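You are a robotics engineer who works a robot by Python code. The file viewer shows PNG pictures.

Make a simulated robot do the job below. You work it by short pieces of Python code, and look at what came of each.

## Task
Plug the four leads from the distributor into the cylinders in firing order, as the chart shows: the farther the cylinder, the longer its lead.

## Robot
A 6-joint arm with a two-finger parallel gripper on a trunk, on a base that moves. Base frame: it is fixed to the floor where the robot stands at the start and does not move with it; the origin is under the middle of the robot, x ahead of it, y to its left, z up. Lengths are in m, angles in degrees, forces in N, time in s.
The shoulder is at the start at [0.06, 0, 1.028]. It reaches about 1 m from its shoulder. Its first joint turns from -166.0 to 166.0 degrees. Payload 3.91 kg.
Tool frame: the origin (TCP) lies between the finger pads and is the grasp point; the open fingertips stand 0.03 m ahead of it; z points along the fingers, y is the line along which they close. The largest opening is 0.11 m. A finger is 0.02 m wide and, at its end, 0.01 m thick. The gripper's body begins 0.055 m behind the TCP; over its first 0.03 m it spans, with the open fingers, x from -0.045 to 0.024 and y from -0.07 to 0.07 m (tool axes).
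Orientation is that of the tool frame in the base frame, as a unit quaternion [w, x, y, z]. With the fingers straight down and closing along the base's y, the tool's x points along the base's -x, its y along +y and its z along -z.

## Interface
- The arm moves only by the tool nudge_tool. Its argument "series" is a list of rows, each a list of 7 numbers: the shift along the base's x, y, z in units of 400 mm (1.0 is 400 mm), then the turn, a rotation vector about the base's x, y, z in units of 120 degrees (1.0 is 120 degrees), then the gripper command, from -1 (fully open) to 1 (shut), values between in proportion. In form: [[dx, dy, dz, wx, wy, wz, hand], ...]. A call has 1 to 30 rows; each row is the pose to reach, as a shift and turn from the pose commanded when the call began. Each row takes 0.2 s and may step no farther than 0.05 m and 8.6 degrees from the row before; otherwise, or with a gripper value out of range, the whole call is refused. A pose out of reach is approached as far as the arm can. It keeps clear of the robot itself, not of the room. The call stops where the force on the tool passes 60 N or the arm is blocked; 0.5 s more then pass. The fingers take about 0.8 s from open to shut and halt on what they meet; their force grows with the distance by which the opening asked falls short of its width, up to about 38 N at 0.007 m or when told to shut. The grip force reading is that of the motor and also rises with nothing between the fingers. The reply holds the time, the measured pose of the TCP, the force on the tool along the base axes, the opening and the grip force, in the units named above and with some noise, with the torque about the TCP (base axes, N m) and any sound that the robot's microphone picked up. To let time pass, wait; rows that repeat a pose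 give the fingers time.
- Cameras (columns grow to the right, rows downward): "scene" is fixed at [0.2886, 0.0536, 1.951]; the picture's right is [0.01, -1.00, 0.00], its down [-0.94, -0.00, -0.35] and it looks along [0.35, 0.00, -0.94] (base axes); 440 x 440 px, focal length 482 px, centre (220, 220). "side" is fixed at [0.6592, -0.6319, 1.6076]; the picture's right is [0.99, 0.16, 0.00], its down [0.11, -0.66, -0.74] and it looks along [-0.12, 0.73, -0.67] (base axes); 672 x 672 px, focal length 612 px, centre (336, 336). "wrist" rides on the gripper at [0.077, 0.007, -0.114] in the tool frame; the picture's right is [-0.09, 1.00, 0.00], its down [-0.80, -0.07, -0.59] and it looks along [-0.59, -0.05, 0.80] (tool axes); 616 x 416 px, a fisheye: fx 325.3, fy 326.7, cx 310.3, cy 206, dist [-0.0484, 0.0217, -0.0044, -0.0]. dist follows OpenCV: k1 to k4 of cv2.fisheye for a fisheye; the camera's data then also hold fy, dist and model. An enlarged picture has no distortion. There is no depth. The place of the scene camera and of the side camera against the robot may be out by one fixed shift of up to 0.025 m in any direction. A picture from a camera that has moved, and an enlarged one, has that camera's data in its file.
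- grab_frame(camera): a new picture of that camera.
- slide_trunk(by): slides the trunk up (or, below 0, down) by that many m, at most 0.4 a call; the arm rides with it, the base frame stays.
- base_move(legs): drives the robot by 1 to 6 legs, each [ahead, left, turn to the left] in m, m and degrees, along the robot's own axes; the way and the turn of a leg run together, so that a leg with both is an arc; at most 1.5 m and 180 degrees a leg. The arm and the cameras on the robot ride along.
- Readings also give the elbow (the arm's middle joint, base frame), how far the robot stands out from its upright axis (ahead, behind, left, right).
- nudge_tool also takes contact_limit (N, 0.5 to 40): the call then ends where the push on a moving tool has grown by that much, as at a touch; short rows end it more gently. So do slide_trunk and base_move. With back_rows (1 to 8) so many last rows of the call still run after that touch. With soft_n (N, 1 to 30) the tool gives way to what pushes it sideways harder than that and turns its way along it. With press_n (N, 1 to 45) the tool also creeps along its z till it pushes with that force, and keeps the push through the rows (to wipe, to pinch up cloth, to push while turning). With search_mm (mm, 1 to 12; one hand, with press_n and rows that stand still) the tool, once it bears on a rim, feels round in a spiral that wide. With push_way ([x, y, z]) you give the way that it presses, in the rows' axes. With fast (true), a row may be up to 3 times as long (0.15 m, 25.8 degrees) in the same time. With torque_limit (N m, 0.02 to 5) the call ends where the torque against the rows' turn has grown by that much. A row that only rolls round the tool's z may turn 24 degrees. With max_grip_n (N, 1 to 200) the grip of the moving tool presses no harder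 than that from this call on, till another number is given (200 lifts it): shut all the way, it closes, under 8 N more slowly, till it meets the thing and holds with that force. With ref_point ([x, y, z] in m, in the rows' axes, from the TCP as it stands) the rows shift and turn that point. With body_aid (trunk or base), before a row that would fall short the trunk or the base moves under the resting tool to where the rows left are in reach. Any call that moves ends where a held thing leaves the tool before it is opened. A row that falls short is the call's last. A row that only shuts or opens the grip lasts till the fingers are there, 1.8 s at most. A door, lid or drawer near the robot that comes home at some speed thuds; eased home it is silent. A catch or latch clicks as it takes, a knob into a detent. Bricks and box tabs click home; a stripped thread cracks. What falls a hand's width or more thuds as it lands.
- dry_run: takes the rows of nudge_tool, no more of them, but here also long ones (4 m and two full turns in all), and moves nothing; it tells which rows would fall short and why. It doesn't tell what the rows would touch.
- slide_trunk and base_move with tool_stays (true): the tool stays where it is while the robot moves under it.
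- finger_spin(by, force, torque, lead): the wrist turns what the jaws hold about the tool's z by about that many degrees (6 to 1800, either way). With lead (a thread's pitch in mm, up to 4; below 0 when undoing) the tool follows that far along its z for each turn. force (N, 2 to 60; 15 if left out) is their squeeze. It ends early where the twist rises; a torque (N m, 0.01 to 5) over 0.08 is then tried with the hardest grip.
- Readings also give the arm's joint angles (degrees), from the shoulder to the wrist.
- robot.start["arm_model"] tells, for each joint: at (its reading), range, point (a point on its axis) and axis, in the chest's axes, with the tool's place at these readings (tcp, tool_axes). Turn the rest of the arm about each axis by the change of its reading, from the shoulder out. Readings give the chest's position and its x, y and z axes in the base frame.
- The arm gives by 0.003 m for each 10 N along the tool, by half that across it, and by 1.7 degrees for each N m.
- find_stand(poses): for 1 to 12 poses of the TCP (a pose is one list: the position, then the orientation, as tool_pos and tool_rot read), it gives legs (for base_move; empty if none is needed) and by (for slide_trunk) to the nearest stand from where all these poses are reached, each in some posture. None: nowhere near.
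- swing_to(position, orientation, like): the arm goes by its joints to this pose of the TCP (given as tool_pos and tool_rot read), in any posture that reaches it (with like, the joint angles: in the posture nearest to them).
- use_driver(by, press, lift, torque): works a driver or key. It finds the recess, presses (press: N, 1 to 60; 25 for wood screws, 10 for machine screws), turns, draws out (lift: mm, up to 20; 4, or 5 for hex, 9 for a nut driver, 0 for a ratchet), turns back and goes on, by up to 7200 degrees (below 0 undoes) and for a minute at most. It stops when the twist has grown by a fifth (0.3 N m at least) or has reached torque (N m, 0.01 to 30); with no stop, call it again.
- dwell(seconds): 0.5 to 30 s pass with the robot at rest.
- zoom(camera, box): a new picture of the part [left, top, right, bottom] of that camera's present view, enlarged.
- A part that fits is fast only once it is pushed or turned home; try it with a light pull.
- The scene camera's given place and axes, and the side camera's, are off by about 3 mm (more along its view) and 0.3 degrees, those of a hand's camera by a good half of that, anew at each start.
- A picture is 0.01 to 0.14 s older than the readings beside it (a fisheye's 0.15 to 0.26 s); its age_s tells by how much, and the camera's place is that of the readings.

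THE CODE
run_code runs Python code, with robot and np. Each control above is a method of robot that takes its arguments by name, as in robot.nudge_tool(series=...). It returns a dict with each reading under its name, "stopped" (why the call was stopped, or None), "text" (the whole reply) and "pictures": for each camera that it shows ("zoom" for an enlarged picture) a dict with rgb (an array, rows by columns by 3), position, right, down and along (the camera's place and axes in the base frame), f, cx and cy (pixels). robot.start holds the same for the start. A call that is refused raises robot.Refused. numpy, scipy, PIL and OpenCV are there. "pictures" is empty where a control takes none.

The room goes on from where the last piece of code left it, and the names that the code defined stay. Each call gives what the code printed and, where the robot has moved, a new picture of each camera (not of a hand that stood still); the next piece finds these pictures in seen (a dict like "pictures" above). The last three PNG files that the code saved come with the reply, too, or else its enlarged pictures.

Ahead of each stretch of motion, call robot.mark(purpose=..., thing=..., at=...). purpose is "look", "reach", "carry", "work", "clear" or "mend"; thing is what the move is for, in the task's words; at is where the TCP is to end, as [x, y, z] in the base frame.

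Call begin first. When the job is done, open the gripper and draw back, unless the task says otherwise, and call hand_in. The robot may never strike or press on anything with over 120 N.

Request:
begin()

```text
The code runs in /workdir/runs/start0.
time: 0.0
tool_pos: [0.1456, 0.3187, 1.1884]
tool_rot: [0.0, 0.0, 1.0, 0.001]
contact_force: [-0.6, -0.4, 0.2]
ft_torque: [-0.03, 0.02, 0.02]
finger_gap: 0.1103
gripper_force: 0.1
joint angles: [-86.3, 1.9, 0.0, 90.7, 0.0, 87.3, 86.2]
elbow: [0.0574, -0.0332, 1.4608]
trunk travel left (down, up): [-0.443, 0.097]
robot x, y, heading: [0.0015, 0.0009, 0.0]
stands out: [0.28, 0.28, 0.388, 0.28]
chest position: [-0.001, -0.0003, 1.0282]
chest axes: [[1.0, 0.0, 0.0004], [0.0, 1.0, -0.0006], [-0.0004, 0.0006, 1.0]]
at 0 s; pictures: scene, wrist, side
```

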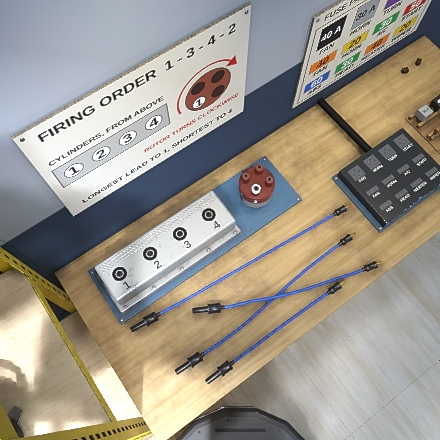

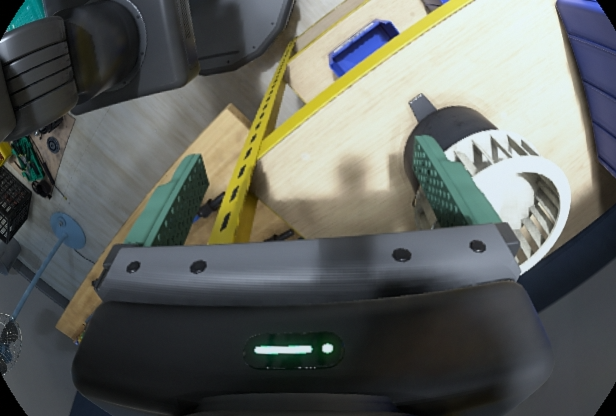

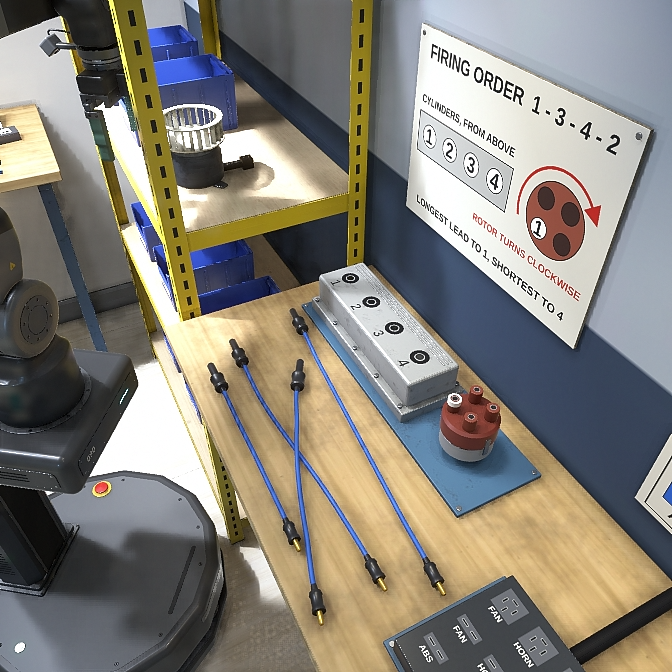

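```python
import pickle, os
from PIL import Image
print(robot.start.keys())
print(robot.start['arm_model'])
for k,v in robot.start['pictures'].items():
    print(k,{a:b for a,b in v.items() if a!='rgb'})
def save(p,name,scale=1):
    im=Image.fromarray(np.asarray(p['rgb']).astype(np.uint8))
    if scale!=1: im=im.resize((int(im.width*scale),int(im.height*scale)),Image.LANCZOS)
    im.save(name)
Z={}
def zoom(cam,box,name):
    r=robot.zoom(camera=cam,box=box)
    p=r['pictures']['zoom']; Z[name]=p; save(p,name+'.png'); 
    print(name,p['rgb'].shape,{a:b for a,b in p.items() if a!='rgb'})
    return p
zoom('scene',[0,0,260,260],'s_chart')
zoom('scene',[220,150,300,230],'s_dist')
zoom('side',[420,370,520,470],'d_dist')
```

```text
dict_keys(['stopped', 'text', 'time', 'tool_pos', 'tool_rot', 'contact_force', 'ft_torque', 'finger_gap', 'gripper_force', 'joint angles', 'elbow', 'trunk travel left (down, up)', 'robot x, y, heading', 'stands out', 'chest position', 'chest axes', 'pictures', 'arm_model'])
{'at': [-86.26, 1.94, 0.0, 90.75, 0.0, 87.31, 86.24], 'range': [[-164.0, 164.0], [-84.0, 118.0], [0.0, 0.0], [2.0, 152.0], [-164.0, 164.0], [-115.0, 115.0], [-172.0, 172.0]], 'point': [[0.0603, -0.0005, -0.1799], [0.0604, -0.0006, 0.0001], [0.0607, 0.0036, 0.129], [0.0582, -0.0362, 0.4315], [0.0656, 0.0763, 0.3762], [0.1465, 0.3161, 0.3649], [0.1465, 0.3161, 0.2949]], 'axis': [[-0.0004, 0.0006, -1.0], [-0.9979, 0.0652, 0.0004], [0.0, 0.0, 0.0], [-0.9979, 0.0652, 0.0004], [0.0652, 0.9968, -0.0463], [-0.9979, 0.0652, 0.0004], [-0.0003, 0.0006, -1.0]], 'slides': [False, False, False, False, False, False, False], 'tcp': [0.1464, 0.3162, 0.1599], 'tool_axes': [[-1.0, -0.0004, 0.0003], [-0.0004, 1.0, 0.0006], [-0.0003, 0.0006, -1.0]]}
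scene {'position': array([0.2886, 0.0536, 1.951 ]), 'right': array([ 0.005, -1.   ,  0.   ]), 'down': array([-0.9363, -0.0046, -0.3512]), 'along': array([ 0.3512,  0.0017, -0.9363]), 'f': 482.4, 'cx': 220.0, 'cy': 220.0, 'age_s': 0.104}
wrist {'position': array([0.067 , 0.3239, 1.3009]), 'right': array([ 8.860e-02,  9.961e-01, -8.000e-04]), 'down': array([ 0.8002, -0.0708,  0.5956]), 'along': array([ 0.5932, -0.0534, -0.8033]), 'f': 325.3, 'cx': 310.3, 'cy': 206.0, 'fy': 326.7, 'dist': array([-0.0484,  0.0217, -0.0044, -0.    ]), 'model': 'fisheye', 'age_s': 0.171}
side {'position': array([ 0.6592, -0.6319,  1.6076]), 'right': array([0.9874, 0.158 , 0.    ]), 'down': array([ 0.1055, -0.6594, -0.7444]), 'along': array([-0.1176,  0.735 , -0.6678]), 'f': 612.1, 'cx': 336.0, 'cy': 336.0, 'age_s': 0.104}
s_chart (440, 440, 3) {'position': array([0.2886, 0.0536, 1.951 ]), 'right': array([ 0.005, -1.   ,  0.   ]), 'down': array([-0.9363, -0.0046, -0.3512]), 'along': array([ 0.3512,  0.0017, -0.9363]), 'f': 816.4, 'cx': 372.3, 'cy': 372.3, 'age_s': 0.104}
s_dist (440, 440, 3) {'position': array([0.2886, 0.0536, 1.951 ]), 'right': array([ 0.005, -1.   ,  0.   ]), 'down': array([-0.9363, -0.0046, -0.3512]), 'along': array([ 0.3512,  0.0017, -0.9363]), 'f': 2653.3, 'cx': 0.0, 'cy': 385.0, 'age_s': 0.104}
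d_dist (672, 672, 3) {'position': array([ 0.6592, -0.6319,  1.6076]), 'right': array([0.9874, 0.158 , 0.    ]), 'down': array([ 0.1055, -0.6594, -0.7444]), 'along': array([-0.1176,  0.735 , -0.6678]), 'f': 4113.0, 'cx': -564.5, 'cy': -228.5, 'age_s': 0.104}
at 0 s; pictures: s_chart.png, s_dist.png, d_dist.png
```

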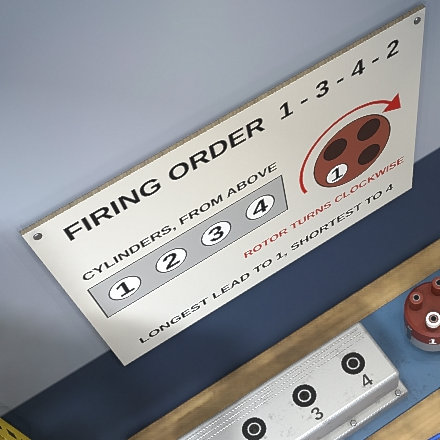

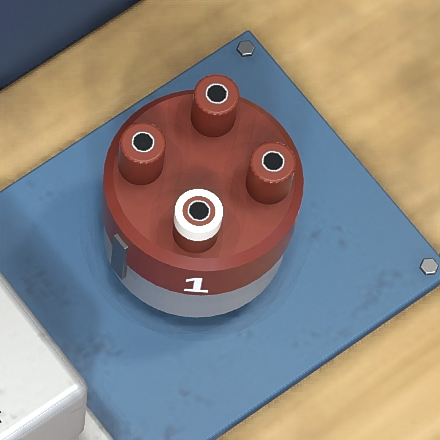

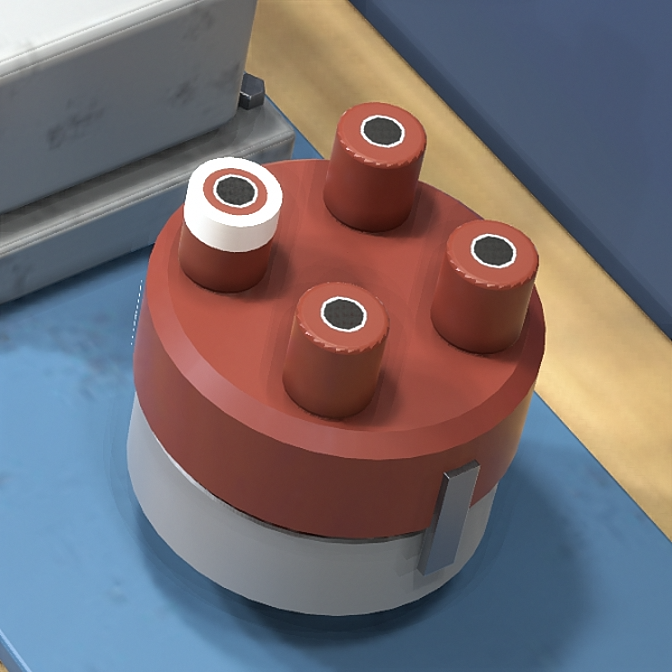

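```python
zoom('side',[190,295,330,435],'d_boots')
zoom('side',[270,500,460,640],'d_pins')
zoom('side',[310,250,450,390],'d_head')
```

```text
d_boots (672, 672, 3) {'position': array([ 0.6592, -0.6319,  1.6076]), 'right': array([0.9874, 0.158 , 0.    ]), 'down': array([ 0.1055, -0.6594, -0.7444]), 'along': array([-0.1176,  0.735 , -0.6678]), 'f': 2937.9, 'cx': 700.8, 'cy': 196.8, 'age_s': 0.104}
d_pins (672, 672, 3) {'position': array([ 0.6592, -0.6319,  1.6076]), 'right': array([0.9874, 0.158 , 0.    ]), 'down': array([ 0.1055, -0.6594, -0.7444]), 'along': array([-0.1176,  0.735 , -0.6678]), 'f': 2164.7, 'cx': 233.4, 'cy': -491.6, 'age_s': 0.104}
d_head (672, 672, 3) {'position': array([ 0.6592, -0.6319,  1.6076]), 'right': array([0.9874, 0.158 , 0.    ]), 'down': array([ 0.1055, -0.6594, -0.7444]), 'along': array([-0.1176,  0.735 , -0.6678]), 'f': 2937.9, 'cx': 124.8, 'cy': 412.8, 'age_s': 0.104}
at 0 s; pictures: d_boots.png, d_pins.png, d_head.png
```

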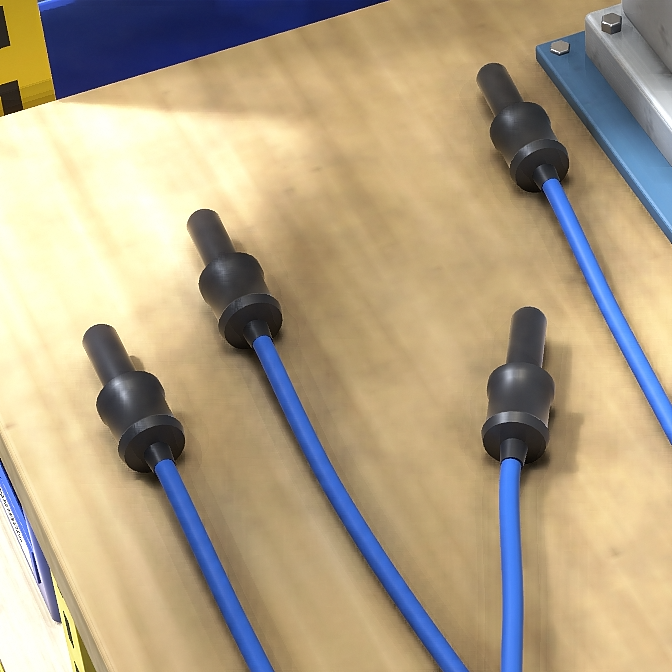

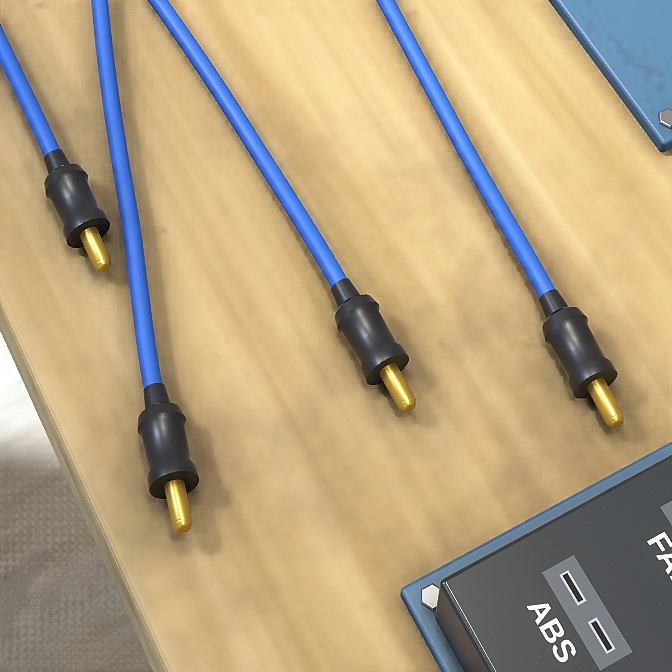

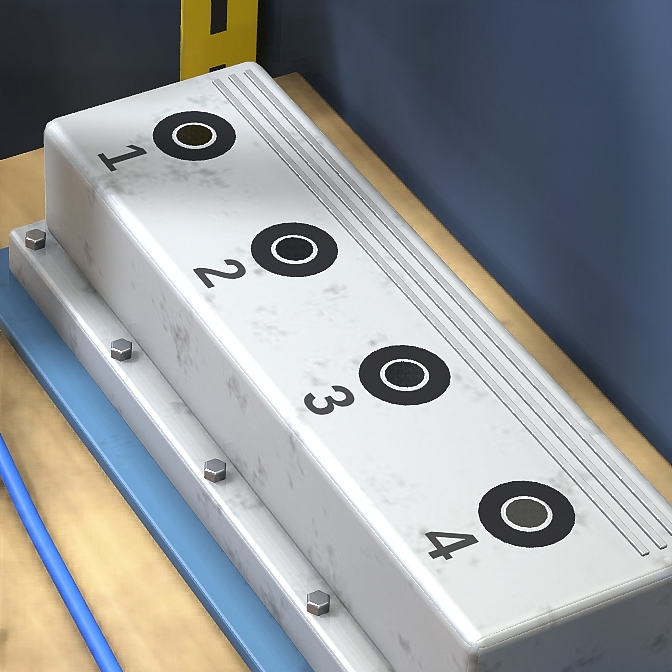

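```python
zoom('scene',[120,280,240,400],'s_boots')
zoom('scene',[305,195,405,295],'s_pins')
zoom('scene',[105,185,225,305],'s_head')
```

```text
s_boots (440, 440, 3) {'position': array([0.2886, 0.0536, 1.951 ]), 'right': array([ 0.005, -1.   ,  0.   ]), 'down': array([-0.9363, -0.0046, -0.3512]), 'along': array([ 0.3512,  0.0017, -0.9363]), 'f': 1768.9, 'cx': 366.7, 'cy': -220.0, 'age_s': 0.104}
s_pins (440, 440, 3) {'position': array([0.2886, 0.0536, 1.951 ]), 'right': array([ 0.005, -1.   ,  0.   ]), 'down': array([-0.9363, -0.0046, -0.3512]), 'along': array([ 0.3512,  0.0017, -0.9363]), 'f': 2122.6, 'cx': -374.0, 'cy': 110.0, 'age_s': 0.104}
s_head (440, 440, 3) {'position': array([0.2886, 0.0536, 1.951 ]), 'right': array([ 0.005, -1.   ,  0.   ]), 'down': array([-0.9363, -0.0046, -0.3512]), 'along': array([ 0.3512,  0.0017, -0.9363]), 'f': 1768.9, 'cx': 421.7, 'cy': 128.3, 'age_s': 0.104}
at 0 s; pictures: s_boots.png, s_pins.png, s_head.png
```

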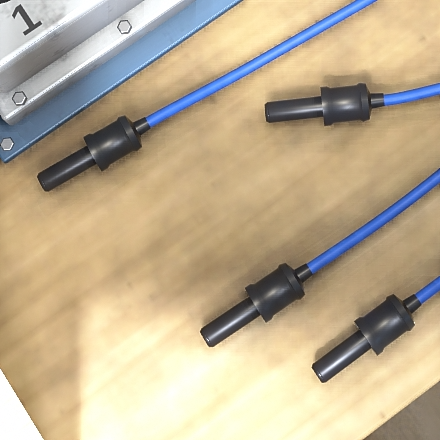

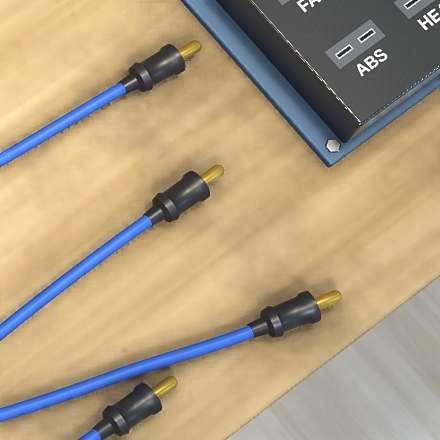

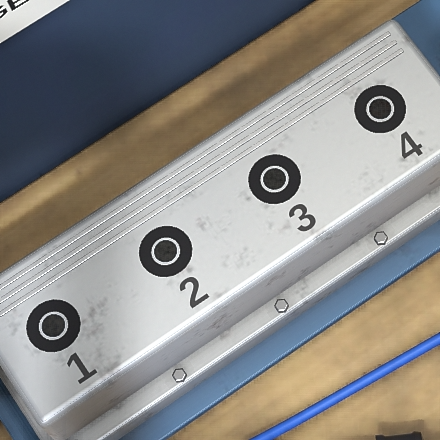

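```python
import cv2
np.set_printoptions(precision=4,suppress=True,linewidth=160)
def ray(p,uv):
    u,v=uv
    if p.get('model')=='fisheye':
        K=np.array([[p['f'],0,p['cx']],[0,p['fy'],p['cy']],[0,0,1.]])
        xy=cv2.fisheye.undistortPoints(np.array([[[u,v]]],float),K,np.array(p['dist'],float))[0,0]
    else: xy=((u-p['cx'])/p['f'],(v-p['cy'])/p['f'])
    d=np.array(p['along'])+xy[0]*np.array(p['right'])+xy[1]*np.array(p['down'])
    return np.array(p['position']),d/np.linalg.norm(d)
def proj(p,X):
    X=np.atleast_2d(X)-np.array(p['position'])
    c=np.stack([X@p['right'],X@p['down'],X@p['along']],1)
    if p.get('model')=='fisheye':
        r=np.hypot(c[:,0],c[:,1]); th=np.arctan2(r,c[:,2]); k=p['dist']
        td=th*(1+k[0]*th**2+k[1]*th**4+k[2]*th**6+k[3]*th**8)
        return np.stack([p['f']*td*c[:,0]/r+p['cx'],p['fy']*td*c[:,1]/r+p['cy']],1)
    return np.stack([p['f']*c[:,0]/c[:,2]+p['cx'],p['f']*c[:,1]/c[:,2]+p['cy']],1)
def tri(*obs):
    A=np.zeros((3,3));b=np.zeros(3);R=[]
    for p,uv in obs:
        o,d=ray(p,uv);M=np.eye(3)-np.outer(d,d);A+=M;b+=M@o;R.append((o,M))
    X=np.linalg.solve(A,b)
    return X,[round(float(np.linalg.norm(M@(X-o))),4) for o,M in R]
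def onz(p,uv,z):
    o,d=ray(p,uv);return o+d*(z-o[2])/d[2]
T={}
for n,a,b in [('t1',(199,210.5),(236,191)),('t3',(143,141.5),(382,131)),('t4',(217,93),(493,251)),('t2',(273,161),(343,314.5))]:
    T[n]=tri((Z['s_dist'],a),(Z['d_dist'],b));print(n,T[n])
for n,a,b in [('c1',(53,325),(194,135)),('c2',(165.5,251),(294.5,249.5)),('c3',(274.5,179),(404.5,374.5)),('c4',(380,108.5),(526,513))]:
    T[n]=tri((Z['s_head'],a),(Z['d_head'],b));print(n,T[n])
for n,a,b in [('A_tip',(43,183),(490,69)),('A_back',(147,123),(550,183)),('C_tip',(266,112),(530,313)),('C_back',(384,99),(512,459)),('B_tip',(206,339),(202,215)),('B_back',(308,270),(262,340)),('D_tip',(318,374),(97,331)),('D_back',(418,298),(165,463))]:
    T[n]=tri((Z['s_boots'],a),(Z['d_boots'],b));print(n,T[n])
for n,a,b in [('A_ptip',(200,45),(617,426)),('A_pback',(124,88),(546,292)),('B_ptip',(223,168),(409,409)),('B_pback',(148,219),(338,281)),('C_ptip',(342,295),(182,530)),('C_pback',(251,330),(153,385)),('D_ptip',(176,380),(104,269)),('D_pback',(99,432),(51,152))]:
    T[n]=tri((Z['s_pins'],a),(Z['d_pins'],b));print(n,T[n])
```

```text
t1 (array([ 0.7343, -0.0257,  0.963 ]), [0.0012, 0.0012])
t3 (array([ 0.765 , -0.0033,  0.9631]), [0.0014, 0.0014])
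t4 (array([ 0.7874, -0.0343,  0.9632]), [0.0014, 0.0014])
t2 (array([ 0.7565, -0.0566,  0.9631]), [0.0014, 0.0014])
c1 (array([0.5432, 0.2713, 0.935 ]), [0.0017, 0.0017])
c2 (array([0.5891, 0.2077, 0.9349]), [0.0015, 0.0015])
c3 (array([0.6349, 0.1441, 0.9353]), [0.0014, 0.0014])
c4 (array([0.6808, 0.0807, 0.9357]), [0.0015, 0.0015])
A_tip (array([0.4341, 0.2496, 0.8637]), [0.0011, 0.0011])
A_back (array([0.4707, 0.1887, 0.8616]), [0.0013, 0.0013])
C_tip (array([0.4777, 0.1159, 0.8631]), [0.0011, 0.0011])
C_back (array([0.4861, 0.0435, 0.8636]), [0.001, 0.001])
B_tip (array([0.3449, 0.1479, 0.8633]), [0.0008, 0.0008])
B_back (array([0.3844, 0.0886, 0.8612]), [0.0009, 0.0009])
D_tip (array([0.3254, 0.0816, 0.8635]), [0.0011, 0.0011])
D_back (array([0.3684, 0.0231, 0.8632]), [0.0011, 0.0011])
A_ptip (array([ 0.7376, -0.2635,  0.859 ]), [0.0008, 0.0008])
A_pback (array([ 0.7103, -0.2185,  0.8622]), [0.001, 0.001])
B_ptip (array([ 0.6649, -0.2693,  0.86  ]), [0.0009, 0.0009])
B_pback (array([ 0.6347, -0.2259,  0.8618]), [0.0014, 0.0014])
C_ptip (array([ 0.5932, -0.3247,  0.8632]), [0.0007, 0.0007])
C_pback (array([ 0.5742, -0.2754,  0.8609]), [0.001, 0.001])
D_ptip (array([ 0.5476, -0.2339,  0.8593]), [0.0008, 0.0008])
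D_pback (array([ 0.5185, -0.1909,  0.8629]), [0.0014, 0.0014])
at 0 s; pictures: none, as the robot has not moved
```

```python
zoom('side',[10,0,190,180],'d_hand')
zoom('side',[250,410,360,520],'d_cross')
zoom('wrist',[170,160,320,260],'w0_boots')
```

```text
d_hand (672, 672, 3) {'position': array([ 0.6592, -0.6319,  1.6076]), 'right': array([0.9874, 0.158 , 0.    ]), 'down': array([ 0.1055, -0.6594, -0.7444]), 'along': array([-0.1176,  0.735 , -0.6678]), 'f': 2285.0, 'cx': 1217.1, 'cy': 1254.4, 'age_s': 0.104}
d_cross (672, 672, 3) {'position': array([ 0.6592, -0.6319,  1.6076]), 'right': array([0.9874, 0.158 , 0.    ]), 'down': array([ 0.1055, -0.6594, -0.7444]), 'along': array([-0.1176,  0.735 , -0.6678]), 'f': 3739.1, 'cx': 525.4, 'cy': -452.1, 'age_s': 0.104}
w0_boots (616, 616, 3) {'position': array([0.067 , 0.3239, 1.3009]), 'right': array([ 0.0886,  0.9961, -0.0008]), 'down': array([ 0.8002, -0.0708,  0.5956]), 'along': array([ 0.5932, -0.0534, -0.8033]), 'f': 1232.1, 'cx': 578.9, 'cy': 291.0, 'age_s': 0.171}
at 0 s; pictures: d_hand.png, d_cross.png, w0_boots.png
```

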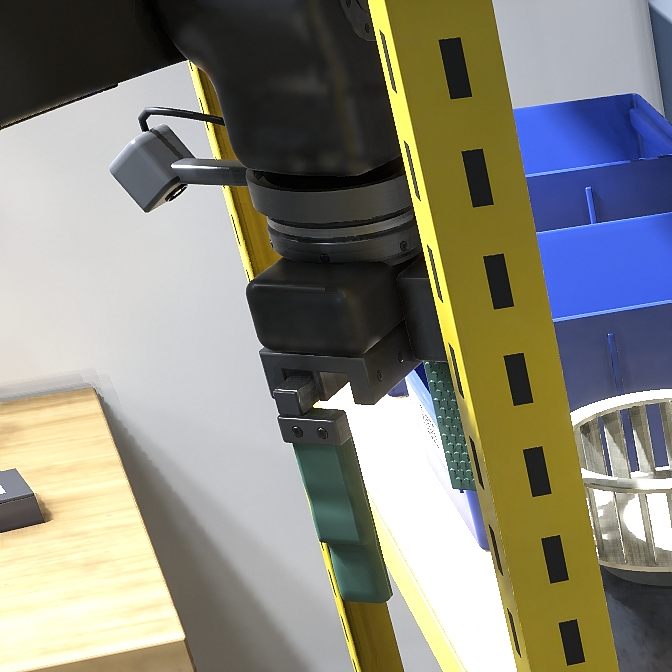

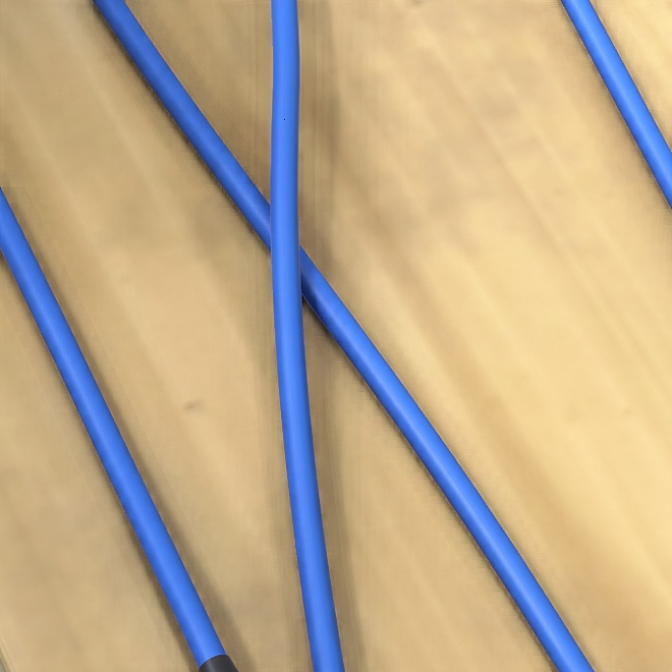

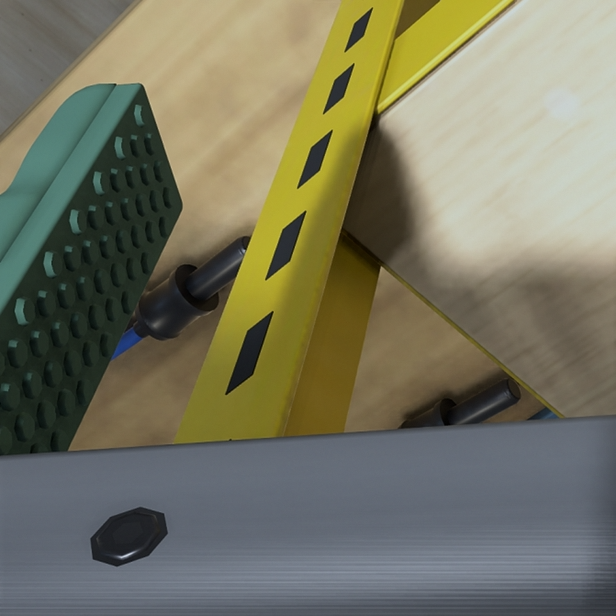

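```python
S0=robot.start['pictures']
print(proj(Z['w0_boots'],T['A_tip'][0]),proj(Z['w0_boots'],T['B_tip'][0]),proj(Z['w0_boots'],T['B_back'][0]))
print(proj(Z['d_hand'],[[0.1456,0.3187-0.055-0.01,1.1884-0.03],[0.1456+0.01,0.3187-0.055-0.01,1.1884-0.03],[0.1456-0.01,0.3187-0.055-0.01,1.1884-0.03],[0.067,0.3239,1.3009]]))
zoom('scene',[0,230,210,440],'s_shelf')
zoom('side',[90,100,390,400],'d_shelf')
save(S0['wrist'],'w0.png',2)
```

```text
[[490.4661 374.0472]] [[226.4484 230.5323]] [[121.0861 310.5725]]
[[387.4074 568.0468]
 [408.7776 569.6342]
 [366.0868 566.463 ]
 [202.6835 168.1751]]
s_shelf (440, 440, 3) {'position': array([0.2886, 0.0536, 1.951 ]), 'right': array([ 0.005, -1.   ,  0.   ]), 'down': array([-0.9363, -0.0046, -0.3512]), 'along': array([ 0.3512,  0.0017, -0.9363]), 'f': 1010.8, 'cx': 461.0, 'cy': -21.0, 'age_s': 0.104}
d_shelf (672, 672, 3) {'position': array([ 0.6592, -0.6319,  1.6076]), 'right': array([0.9874, 0.158 , 0.    ]), 'down': array([ 0.1055, -0.6594, -0.7444]), 'along': array([-0.1176,  0.735 , -0.6678]), 'f': 1371.0, 'cx': 551.0, 'cy': 528.6, 'age_s': 0.104}
at 0 s; pictures: s_shelf.png, d_shelf.png, w0.png
```

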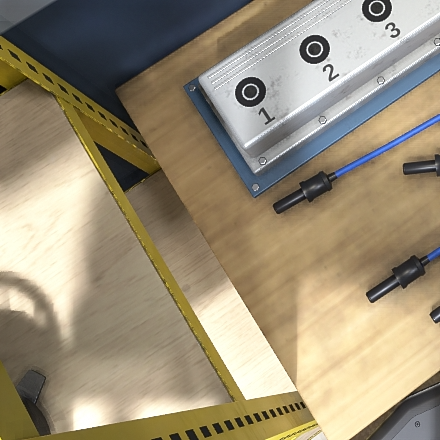

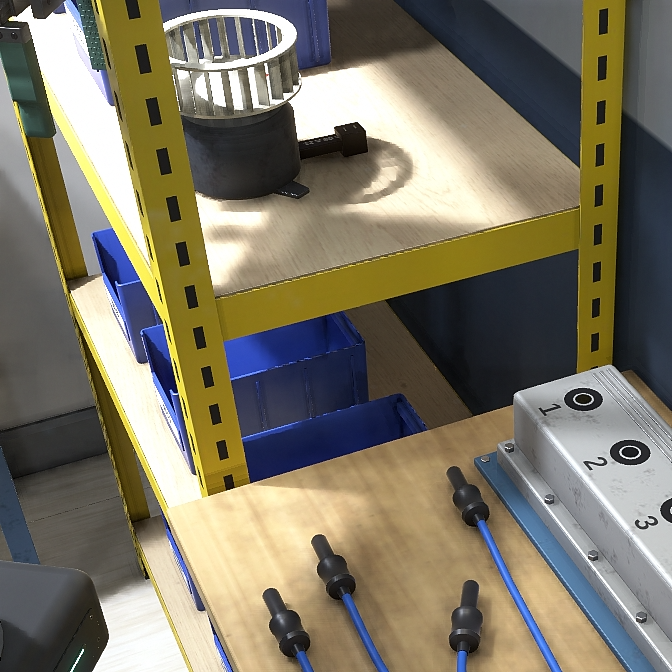

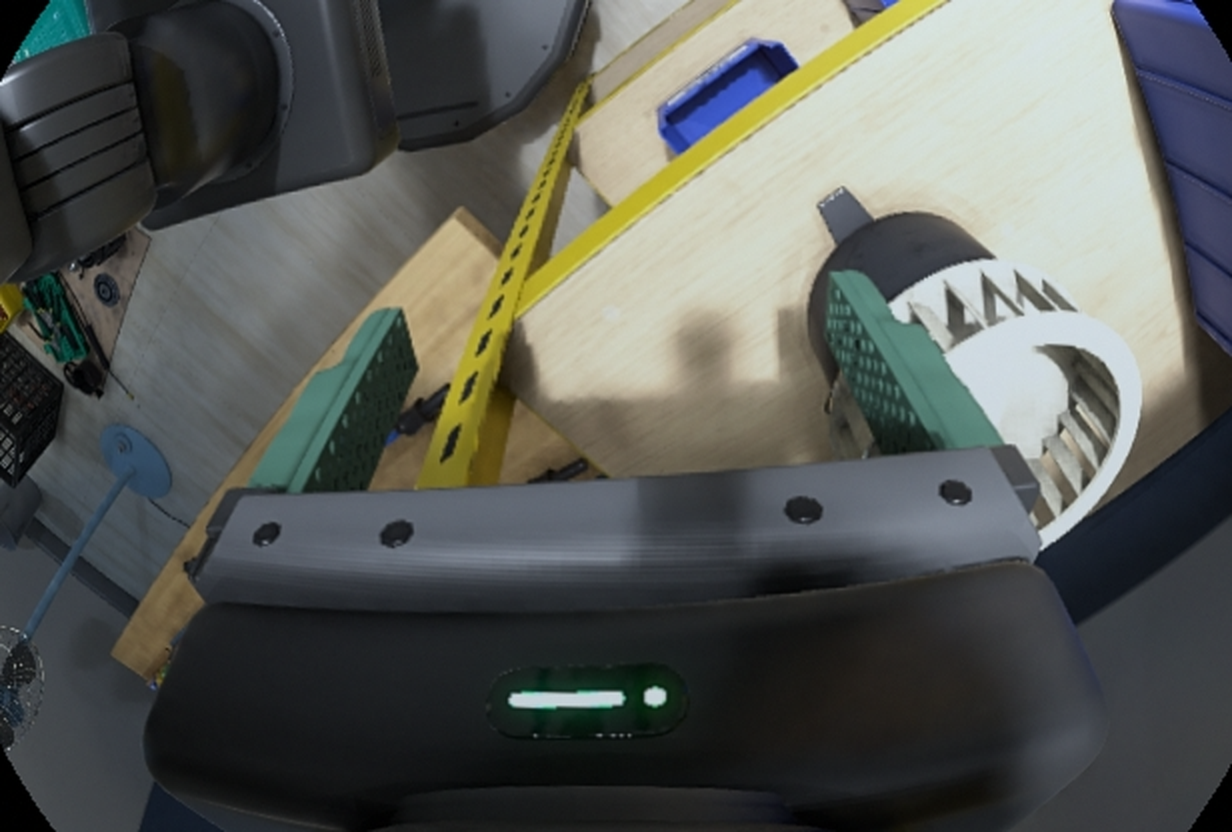

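```python
from scipy.optimize import least_squares
from scipy.spatial.transform import Rotation as Rot, Slerp
def shifted(p,s):
    q=dict(p);q['position']=np.array(p['position'])+s;return q
def res(s):
    r=[]
    r+=list((proj(Z['w0_boots'],T['A_tip'][0]+s)[0]-[513,389])*0.575/1232)
    r+=list((proj(Z['w0_boots'],T['B_tip'][0]+s)[0]-[250,245])*0.55/1232)
    r+=list((proj(shifted(Z['d_hand'],s),[0.1456,0.3187-0.055-0.01,1.1884-0.03])[0]-[364,600])*1.0/2285)
    return np.array(r)
o=least_squares(res,np.zeros(3));print(o.x,o.fun)
SH=o.x.copy()
U=T['c4'][0]-T['c1'][0];U[2]=0;U/=np.linalg.norm(U);N=np.array([-U[1],U[0],0]);print(U,N,np.degrees(np.arctan2(N[1],N[0])))
def ab(X): X=np.asarray(X);return np.array([X@U,X@N,X[2]])
def xyz(a,b,z): return a*U+b*N+np.array([0,0,z])
def show(n,X): print(n,'xyz',X,'ab',ab(X))
# shelf corner at front post, rear post, bench corners
X,e=tri((Z['s_shelf'],(243,399)),(Z['d_shelf'],(216,298)));show('shelf front corner',X+SH);print(e)
X,e=tri((Z['s_shelf'],(65,97)),(Z['d_shelf'],(580,208)));show('shelf rear corner',X+SH);print(e)
X,e=tri((Z['s_shelf'],(117,90)),(Z['d_shelf'],(632,371)));show('bench rear corner',X+SH);print(e)
show('bench front corner',onz(Z['d_shelf'],(166,508),0.852)+SH)
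X,e=tri((Z['s_shelf'],(255,197)),(Z['d_shelf'],(474,459)));show('plate corner',X+SH);print(e)
X,e=tri((Z['s_shelf'],(246,148)),(Z['d_shelf'],(514,395)));show('head top corner',X+SH);print(e)
show('post outer',onz(Z['d_shelf'],(175,310),1.045)+SH)
for k in T: show(k,T[k][0]+SH)
show('fusebox corner',onz(Z['s_pins'],(330,166),0.856)+SH)
show('fusebox top corner',tri((Z['s_pins'],(360,121)),(Z['d_pins'],(443,583)))[0]+SH)
show('tcp',np.array(robot.start['tool_pos']))
show('shoulder',np.array([0.06,0,1.028]))
```

```text
[0.0048 0.0116 0.0077] [ 0.0013  0.001   0.0009  0.0014  0.0027 -0.0021]
[ 0.5853 -0.8108  0.    ] [0.8108 0.5853 0.    ] 35.82275500160936
shelf front corner xyz [0.2593 0.2495 1.0311] ab [-0.0505  0.3562  1.0311]
[0.0009, 0.0009]
shelf rear corner xyz [0.5207 0.4382 1.0301] ab [-0.0505  0.6787  1.0301]
[0.0007, 0.0007]
bench rear corner xyz [0.5717 0.4514 0.8551] ab [-0.0314  0.7277  0.8551]
[0.001, 0.001]
bench front corner xyz [0.2078 0.1858 0.8597] ab [-0.0291  0.2773  0.8597]
plate corner xyz [0.4525 0.2857 0.8645] ab [0.0332 0.5341 0.8645]
[0.0013, 0.0013]
head top corner xyz [0.4901 0.2833 0.9397] ab [0.0572 0.5632 0.9397]
[0.0017, 0.0017]
post outer xyz [0.2489 0.1961 1.0527] ab [-0.0133  0.3165  1.0527]
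t1 xyz [ 0.7391 -0.0141  0.9707] ab [0.444  0.5911 0.9707]
t3 xyz [0.7699 0.0083 0.9708] ab [0.4439 0.6291 0.9708]
t4 xyz [ 0.7922 -0.0227  0.9709] ab [0.4821 0.6291 0.9709]
t2 xyz [ 0.7614 -0.045   0.9708] ab [0.4821 0.591  0.9708]
c1 xyz [0.5481 0.2828 0.9427] ab [0.0914 0.6099 0.9427]
c2 xyz [0.594  0.2193 0.9426] ab [0.1698 0.61   0.9426]
c3 xyz [0.6397 0.1557 0.943 ] ab [0.2482 0.6099 0.943 ]
c4 xyz [0.6856 0.0923 0.9434] ab [0.3264 0.6099 0.9434]
A_tip xyz [0.439  0.2612 0.8714] ab [0.0451 0.5088 0.8714]
A_back xyz [0.4756 0.2002 0.8693] ab [0.116  0.5028 0.8693]
C_tip xyz [0.4826 0.1274 0.8709] ab [0.1791 0.4659 0.8709]
C_back xyz [0.491  0.0551 0.8713] ab [0.2427 0.4303 0.8713]
B_tip xyz [0.3497 0.1594 0.871 ] ab [0.0754 0.3769 0.871 ]
B_back xyz [0.3893 0.1002 0.8689] ab [0.1466 0.3743 0.8689]
D_tip xyz [0.3302 0.0932 0.8712] ab [0.1177 0.3223 0.8712]
D_back xyz [0.3733 0.0347 0.8709] ab [0.1903 0.323  0.8709]
A_ptip xyz [ 0.7425 -0.2519  0.8667] ab [0.6388 0.4546 0.8667]
A_pback xyz [ 0.7152 -0.207   0.8699] ab [0.5864 0.4588 0.8699]
B_ptip xyz [ 0.6698 -0.2577  0.8677] ab [0.601  0.3922 0.8677]
B_pback xyz [ 0.6395 -0.2143  0.8695] ab [0.5481 0.3931 0.8695]
C_ptip xyz [ 0.598  -0.3131  0.8709] ab [0.6039 0.3016 0.8709]
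C_pback xyz [ 0.579  -0.2638  0.8686] ab [0.5528 0.315  0.8686]
D_ptip xyz [ 0.5524 -0.2223  0.867 ] ab [0.5035 0.3178 0.867 ]
D_pback xyz [ 0.5234 -0.1793  0.8706] ab [0.4517 0.3194 0.8706]
fusebox corner xyz [ 0.6735 -0.3171  0.8637] ab [0.6512 0.3605 0.8637]
fusebox top corner xyz [ 0.6866 -0.3257  0.8946] ab [0.666  0.3661 0.8946]
tcp xyz [0.1456 0.3187 1.1884] ab [-0.1732  0.3046  1.1884]
shoulder xyz [0.06  0.    1.028] ab [0.0351 0.0486 1.028 ]
at 0 s; pictures: none, as the robot has not moved
```

```python
zoom('scene',[185,290,235,330],'s_bootC')
zoom('scene',[345,245,395,285],'s_pinC')
zoom('side',[280,560,355,635],'d_pinC')
```

```text
s_bootC (440, 440, 3) {'position': array([0.2886, 0.0536, 1.951 ]), 'right': array([ 0.005, -1.   ,  0.   ]), 'down': array([-0.9363, -0.0046, -0.3512]), 'along': array([ 0.3512,  0.0017, -0.9363]), 'f': 4245.3, 'cx': 308.0, 'cy': -572.0, 'age_s': 0.104}
s_pinC (440, 440, 3) {'position': array([0.2886, 0.0536, 1.951 ]), 'right': array([ 0.005, -1.   ,  0.   ]), 'down': array([-0.9363, -0.0046, -0.3512]), 'along': array([ 0.3512,  0.0017, -0.9363]), 'f': 4245.3, 'cx': -1100.0, 'cy': -176.0, 'age_s': 0.104}
d_pinC (672, 672, 3) {'position': array([ 0.6592, -0.6319,  1.6076]), 'right': array([0.9874, 0.158 , 0.    ]), 'down': array([ 0.1055, -0.6594, -0.7444]), 'along': array([-0.1176,  0.735 , -0.6678]), 'f': 5484.0, 'cx': 501.8, 'cy': -2007.0, 'age_s': 0.104}
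at 0 s; pictures: s_bootC.png, s_pinC.png, d_pinC.png
```

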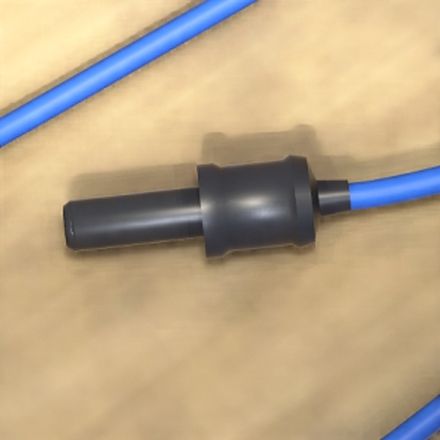

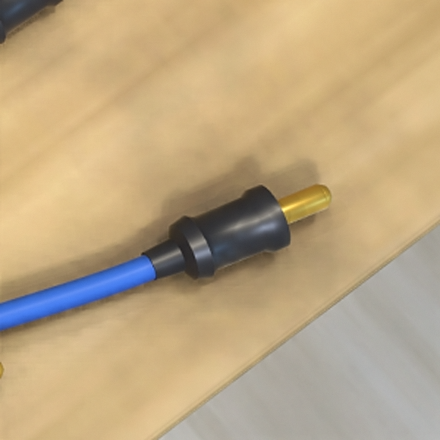

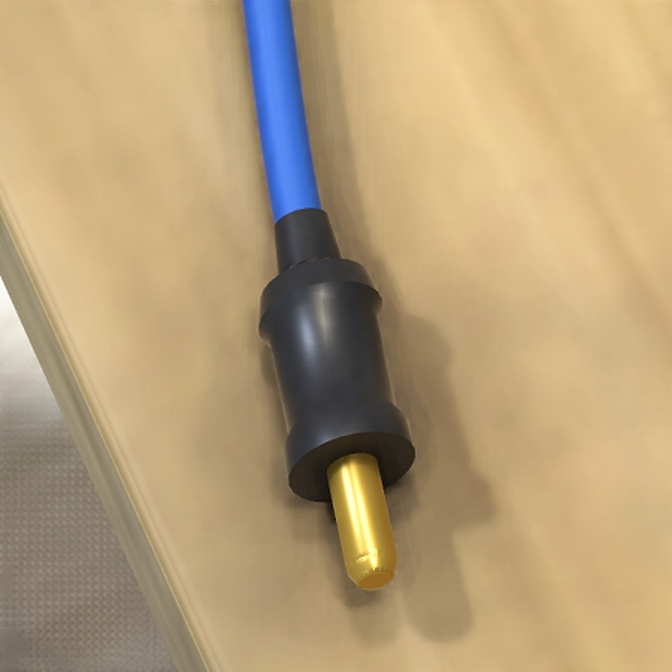

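```python
AM=robot.start['arm_model']
IDX=[0,1,3,4,5,6]
Q0=np.array(AM['at']);PT=np.array(AM['point']);AX=np.array(AM['axis']);RG=np.array(AM['range'])
TCP0=np.array(AM['tcp']);R0=np.array(AM['tool_axes']).T
def fk(q,chest=np.array([0,0,1.028]),yaw=0):
    R=np.eye(3);t=np.zeros(3);pts=[]
    for j,i in enumerate(IDX):
        pts.append(R@PT[i]+t)
        Ri=Rot.from_rotvec(AX[i]/np.linalg.norm(AX[i])*np.radians(q[j]-Q0[i])).as_matrix()
        t=t+R@(PT[i]-Ri@PT[i]);R=R@Ri
    C=Rot.from_euler('z',yaw,degrees=True).as_matrix()
    return C@(R@TCP0+t)+chest,C@R@R0,np.array(pts)@C.T+chest
def ik(p,R,q0,chest=np.array([0,0,1.028]),yaw=0):
    def f(q):
        a,B,_=fk(q,chest,yaw)
        return np.r_[a-p,0.3*Rot.from_matrix(B@R.T).as_rotvec()]
    o=least_squares(f,q0,method='lm')
    return o.x,np.linalg.norm(o.fun)
def toolR(tip,hz,tilt):
    # plug tip direction 'tip'; hz = direction from hand toward plug (made perpendicular); tilt leans the hand toward the cable side
    tip=np.array(tip,float);tip/=np.linalg.norm(tip);h=np.array(hz,float);h-=tip*(h@tip);h/=np.linalg.norm(h)
    c,s=np.cos(np.radians(tilt)),np.sin(np.radians(tilt))
    z=c*h+s*tip;x=-c*tip+s*h
    return np.stack([x,np.cross(z,x),z],1)
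def hd(deg): return np.array([np.cos(np.radians(deg)),np.sin(np.radians(deg)),0])
DOWN=np.array([0,0,-1.])
def allik(p,R,chest,yaw=0):
    out=[]
    for q4 in (-90,0,90):
        for q5 in (-60,60):
            for q6 in (-90,90):
                q,e=ik(p,R,np.array([0,30,90,q4,q5,q6.real]),chest,yaw);q=(q+180)%360-180
                if e<1e-4 and q[2]>0 and abs(q[0])<150 and not any(np.abs(q-o).max()<1 for o in out): out.append(q)
    return out
for ch in (np.array([0,0,1.028]),xyz(0.27,-0.08,1.028)):
    print('chest',ch)
    for n,P,tip,hz in [('pickA pin',T['A_pback'][0],U,DOWN),('pickC pin',T['C_pback'][0],hd(-69),DOWN),('t1 81',T['t1'][0],DOWN,hd(81)),('t3 110',T['t3'][0],DOWN,hd(110)),('t3 36',T['t3'][0],DOWN,hd(36)),('pickA boot',T['A_back'][0],-U,DOWN),('c1 24',T['c1'][0],DOWN,hd(24)),('c4 0',T['c4'][0],DOWN,hd(0))]:
        R=toolR(tip,hz,30);p=P+SH+[0,0,0.01]-0.018*R[:,2]
        print(n,[np.round(q).astype(int).tolist() for q in allik(p,R,ch)])
```

```text
chest [0.    0.    1.028]
pickA pin [[17, 55, 64, 152, -40, -124], [6, 56, 74, -40, 36, 78]]
pickC pin [[24, 46, 82, 143, -36, -108], [14, 47, 95, -54, 30, 101]]
t1 81 [[20, 64, 56, -121, -84, -121], [15, 61, 42, 60, 88, 76]]
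t3 110 []
t3 36 [[10, 51, 85, -83, -39, -127], [9, 48, 68, 73, 40, 85]]
pickA boot [[-19, 45, 85, 32, 64, -125], [-6, 46, 95, -149, -59, 40]]
c1 24 [[-41, 37, 105, 37, -25, 154], [-23, 38, 111, 179, 29, 1]]
c4 0 [[-4, 43, 101, -172, 24, -6], [-17, 41, 92, 53, -19, 138]]
chest [ 0.0932 -0.2657  1.028 ]
pickA pin [[-11, 47, 79, 142, -47, -90], [-22, 48, 92, -46, 42, 112]]
pickC pin [[-9, 37, 100, 136, -45, -70], [-21, 39, 114, -52, 40, 135]]
t1 81 [[-5, 50, 86, -103, -60, -129], [-9, 48, 69, 68, 63, 73]]
t3 110 [[-5, 65, 53, -123, -88, -121], [-11, 62, 40, 59, 92, 75]]
t3 36 [[-26, 43, 95, -26, -20, -160], [-19, 41, 81, 96, 15, 75]]
pickA boot [[-39, 50, 87, -139, -49, 64], [-50, 49, 76, 37, 54, -98]]
c1 24 [[-62, 49, 94, -114, 36, -39], [-64, 47, 76, 96, -34, 106]]
c4 0 [[-44, 47, 99, -111, 40, -37], [-46, 45, 81, 95, -39, 111]]
at 0 s; pictures: none, as the robot has not moved
```

```python
from scipy.optimize import minimize
import time
def rod2d(L,lg,z0,end=None,tipL=0.07,tipW=0.3,n=24,zf=0.865):
    # planar rod clamped upright at height z0; weight per length 1; end=(dx,z): clamped pointing down
    ds=L/n;EI=lg**3
    def shape(th):
        x=np.r_[0,np.cumsum(ds*np.sin(th[:n]))];z=z0+np.r_[0,np.cumsum(ds*np.cos(th[:n]))];return x,z
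    def E(th):
        x,z=shape(th);t=np.r_[0,th[:n],(np.pi if end else th[n])];w=np.r_[2,np.ones(n-1),2]
        e=0.5*EI/ds*np.sum(w*np.diff(t)**2)+ds*z.sum()+300*np.sum(np.minimum(z-zf,0)**2)
        if end: e+=300*((x[-1]-end[0])**2+(z[-1]-end[1])**2)
        else:
            zt=z[-1]+tipL*np.cos(th[n]);zm=z[-1]+0.03*np.cos(th[n]);e+=tipW*zm+300*min(zt-zf,0)**2+300*min(zm-zf-0.006,0)**2
        return e*100
    th0=np.linspace(0.1,3.0 if end else 2.4,n+1)
    if not end: th0=np.r_[np.linspace(0.2,2.6,n//3),np.linspace(2.6,1.6,n+1-n//3)]
    o=minimize(E,th0,method='BFGS');x,z=shape(o.x);return x,z,np.degrees(o.x[n])
for lg in (0.06,0.09,0.13):
    print('lg',lg)
    for nm,L,sp in (('A',0.4725,0.353),('B',0.402,0.313),('C',0.331,0.196),('D',0.261,0.157)):
        x,z,_=rod2d(L,lg,1.008,(sp,0.981),zf=0.947)
        x2,z2,a2=rod2d(L,lg,1.008)
        x3,z3,a3=rod2d(L,lg,0.981,tipL=0.053,tipW=0.2)
        print(nm,'arch z',np.round(z[::3],3),'| pin first: boot back at',round(x2[-1],3),round(z2[-1],3),round(a2),'| boot first',round(x3[-1],3),round(z3[-1],3),round(a3))
```

```text
lg 0.06
A arch z [1.008 1.045 1.006 0.958 0.947 0.954 0.992 1.022 0.981] | pin first: boot back at 0.38 0.867 84 | boot first 0.401 0.867 83
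B arch z [1.008 1.036 1.006 0.966 0.947 0.957 0.988 1.012 0.981] | pin first: boot back at 0.309 0.867 84 | boot first 0.33 0.867 83
C arch z [1.008 1.049 1.081 1.097 1.099 1.087 1.061 1.022 0.981] | pin first: boot back at 0.237 0.867 83 | boot first 0.259 0.867 84
D arch z [1.008 1.04  1.065 1.078 1.078 1.066 1.043 1.013 0.981] | pin first: boot back at 0.174 0.873 96 | boot first 0.186 0.866 82
lg 0.09
A arch z [1.008 1.064 1.097 1.105 1.101 1.094 1.077 1.037 0.981] | pin first: boot back at 0.386 0.868 85 | boot first 0.402 0.868 85
B arch z [1.008 1.054 1.079 1.085 1.082 1.074 1.059 1.028 0.981] | pin first: boot back at 0.314 0.867 84 | boot first 0.331 0.867 84
C arch z [1.008 1.048 1.082 1.102 1.104 1.089 1.06  1.022 0.981] | pin first: boot back at 0.248 0.875 98 | boot first 0.266 0.876 100
D arch z [1.008 1.04  1.065 1.079 1.079 1.066 1.043 1.013 0.981] | pin first: boot back at 0.181 0.895 115 | boot first 0.196 0.892 121
lg 0.13
A arch z [1.008 1.063 1.098 1.113 1.113 1.101 1.077 1.036 0.981] | pin first: boot back at 0.388 0.874 98 | boot first 0.399 0.872 94
B arch z [1.008 1.053 1.079 1.088 1.087 1.078 1.059 1.027 0.981] | pin first: boot back at 0.315 0.88 103 | boot first 0.328 0.881 108
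C arch z [1.008 1.048 1.082 1.102 1.104 1.089 1.059 1.022 0.981] | pin first: boot back at 0.247 0.909 129 | boot first 0.253 0.9 132
D arch z [1.008 1.04  1.065 1.08  1.08  1.066 1.043 1.013 0.981] | pin first: boot back at 0.176 0.926 152 | boot first 0.182 0.911 150
at 0 s; pictures: none, as the robot has not moved
```

```python
W={k:T[k][0]+SH for k in T}
TILT=20
for ch in (xyz(0.28,-0.05,1.028),xyz(0.33,-0.05,1.028)):
    print('chest',ch)
    for n,P,tip,hz in [('pickA pin',W['A_pback'],U,DOWN),('pickC pin',W['C_pback'],hd(-69),DOWN),('pickD pin',W['D_pback'],U,DOWN),('t1 81',W['t1'],DOWN,hd(81)),('t3 116',W['t3'],DOWN,hd(116)),('t4 110',W['t4'],DOWN,hd(110)),('pickA boot',W['A_back'],-U,DOWN),('pickC boot',xyz(.25,.44,.87),-U-N,DOWN),('pickD boot',xyz(.34,.48,.87),-U-N+DOWN,DOWN),('c1 24',W['c1'],DOWN,hd(24)),('c3 21',W['c3'],DOWN,hd(21)),('c4 21',W['c4'],DOWN,hd(21))]:
        R=toolR(tip,hz,TILT);p=P+[0,0,0.01]-0.026*R[:,2]
        print(n,[np.round(q).astype(int).tolist() for q in allik(p,R,ch)])
save(S0['scene'],'s0.png',2)
```

```text
chest [ 0.1233 -0.2563  1.028 ]
pickA pin [[-6, 43, 85, 155, -45, -103], [-20, 44, 93, -30, 41, 96]]
pickC pin [[-2, 32, 105, 149, -40, -86], [-18, 34, 116, -37, 35, 119]]
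pickD pin [[-16, 28, 113, 147, -37, -84], [-35, 30, 124, -40, 32, 125]]
t1 81 [[-3, 50, 94, -93, -67, -141], [-4, 48, 76, 80, 68, 61]]
t3 116 [[-3, 67, 55, -119, -97, -128], [-8, 64, 41, 66, 101, 69]]
t4 110 [[0, 66, 56, -118, -95, -127], [-5, 64, 41, 66, 99, 70]]
pickA boot [[-43, 46, 89, -152, -46, 77], [-56, 45, 81, 25, 50, -85], [124, -119, 89, -151, 139, -46]]
pickC boot [[-30, 44, 91, -166, -62, 30], [-44, 43, 86, 18, 65, -136]]
pickD boot [[-46, 38, 103, -24, 33, -105], [-30, 37, 96, 163, -36, 52]]
c1 24 [[-65, 50, 100, -125, 50, -26], [-72, 48, 83, 77, -45, 129]]
c3 21 [[-45, 46, 108, -148, 47, -14], [-58, 44, 95, 58, -41, 144]]
c4 21 [[-49, 43, 99, 44, -39, 153], [-33, 45, 109, -163, 44, -8]]
chest [ 0.1526 -0.2968  1.028 ]
pickA pin [[-12, 41, 87, 154, -46, -97], [-25, 42, 96, -30, 42, 103]]
pickC pin [[-9, 31, 108, 149, -41, -79], [-26, 32, 119, -36, 36, 126]]
pickD pin [[-25, 28, 113, 148, -39, -76], [-44, 30, 124, -37, 34, 130]]
t1 81 [[-8, 48, 99, -87, -64, -144], [-9, 46, 80, 83, 64, 59]]
t3 116 [[-7, 64, 62, -117, -93, -130], [-12, 61, 47, 66, 96, 68]]
t4 110 [[-4, 63, 63, -116, -91, -129], [-8, 61, 48, 67, 94, 68]]
pickA boot [[-48, 47, 86, -152, -46, 83], [-61, 46, 78, 24, 49, -80]]
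pickC boot [[-36, 44, 91, -164, -61, 35], [-50, 43, 85, 19, 64, -131]]
pickD boot [[-52, 39, 102, -24, 35, -99], [-37, 38, 95, 162, -38, 59]]
c1 24 [[-71, 52, 95, -117, 51, -31], [-75, 50, 78, 83, -48, 124]]
c3 21 [[-53, 47, 107, -139, 49, -18], [-63, 45, 92, 66, -43, 138]]
c4 21 [[-41, 45, 109, -154, 46, -12], [-55, 43, 97, 54, -40, 147]]
at 0 s; pictures: s0.png
```

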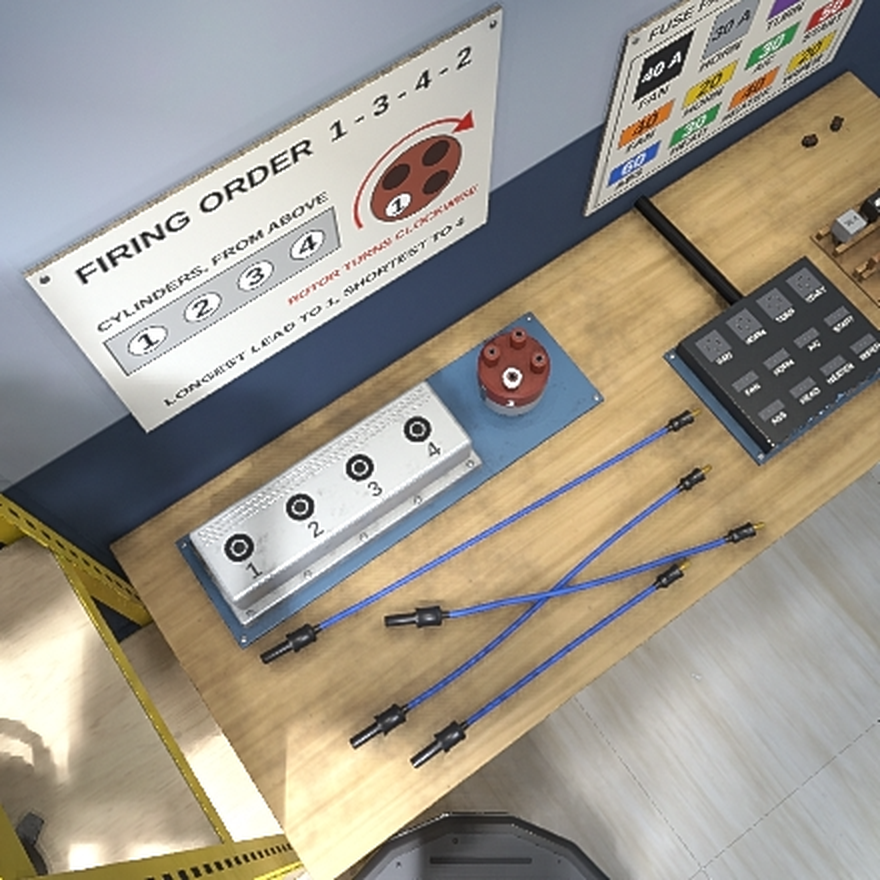

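```python
def topview(p,z,x0,x1,y0,y1,res):
    xs=np.arange(x1,x0,-res);ys=np.arange(y1,y0,-res)
    X,Y=np.meshgrid(xs,ys,indexing='ij');P=np.stack([X.ravel(),Y.ravel(),np.full(X.size,z)],1)
    uv=proj(p,P).astype(np.float32)
    return cv2.remap(np.asarray(p['rgb']).astype(np.uint8),uv[:,0].reshape(X.shape),uv[:,1].reshape(X.shape),cv2.INTER_CUBIC)
ims=[]
for c in ('wrist','scene'):
    im=np.ascontiguousarray(topview(S0[c],0,-0.8,0.9,-1.1,0.5,0.003))
    for (x,y) in ((0,0),(-0.04,-0.14),(0.141,-0.281)):
        cv2.circle(im,(int((0.5-y)/0.003),int((0.9-x)/0.003)),int(0.28/0.003),(255,0,0),1)
    ims.append(im)
Image.fromarray(np.hstack(ims)).save('floor.png')
```

```text
at 0 s; pictures: floor.png
```

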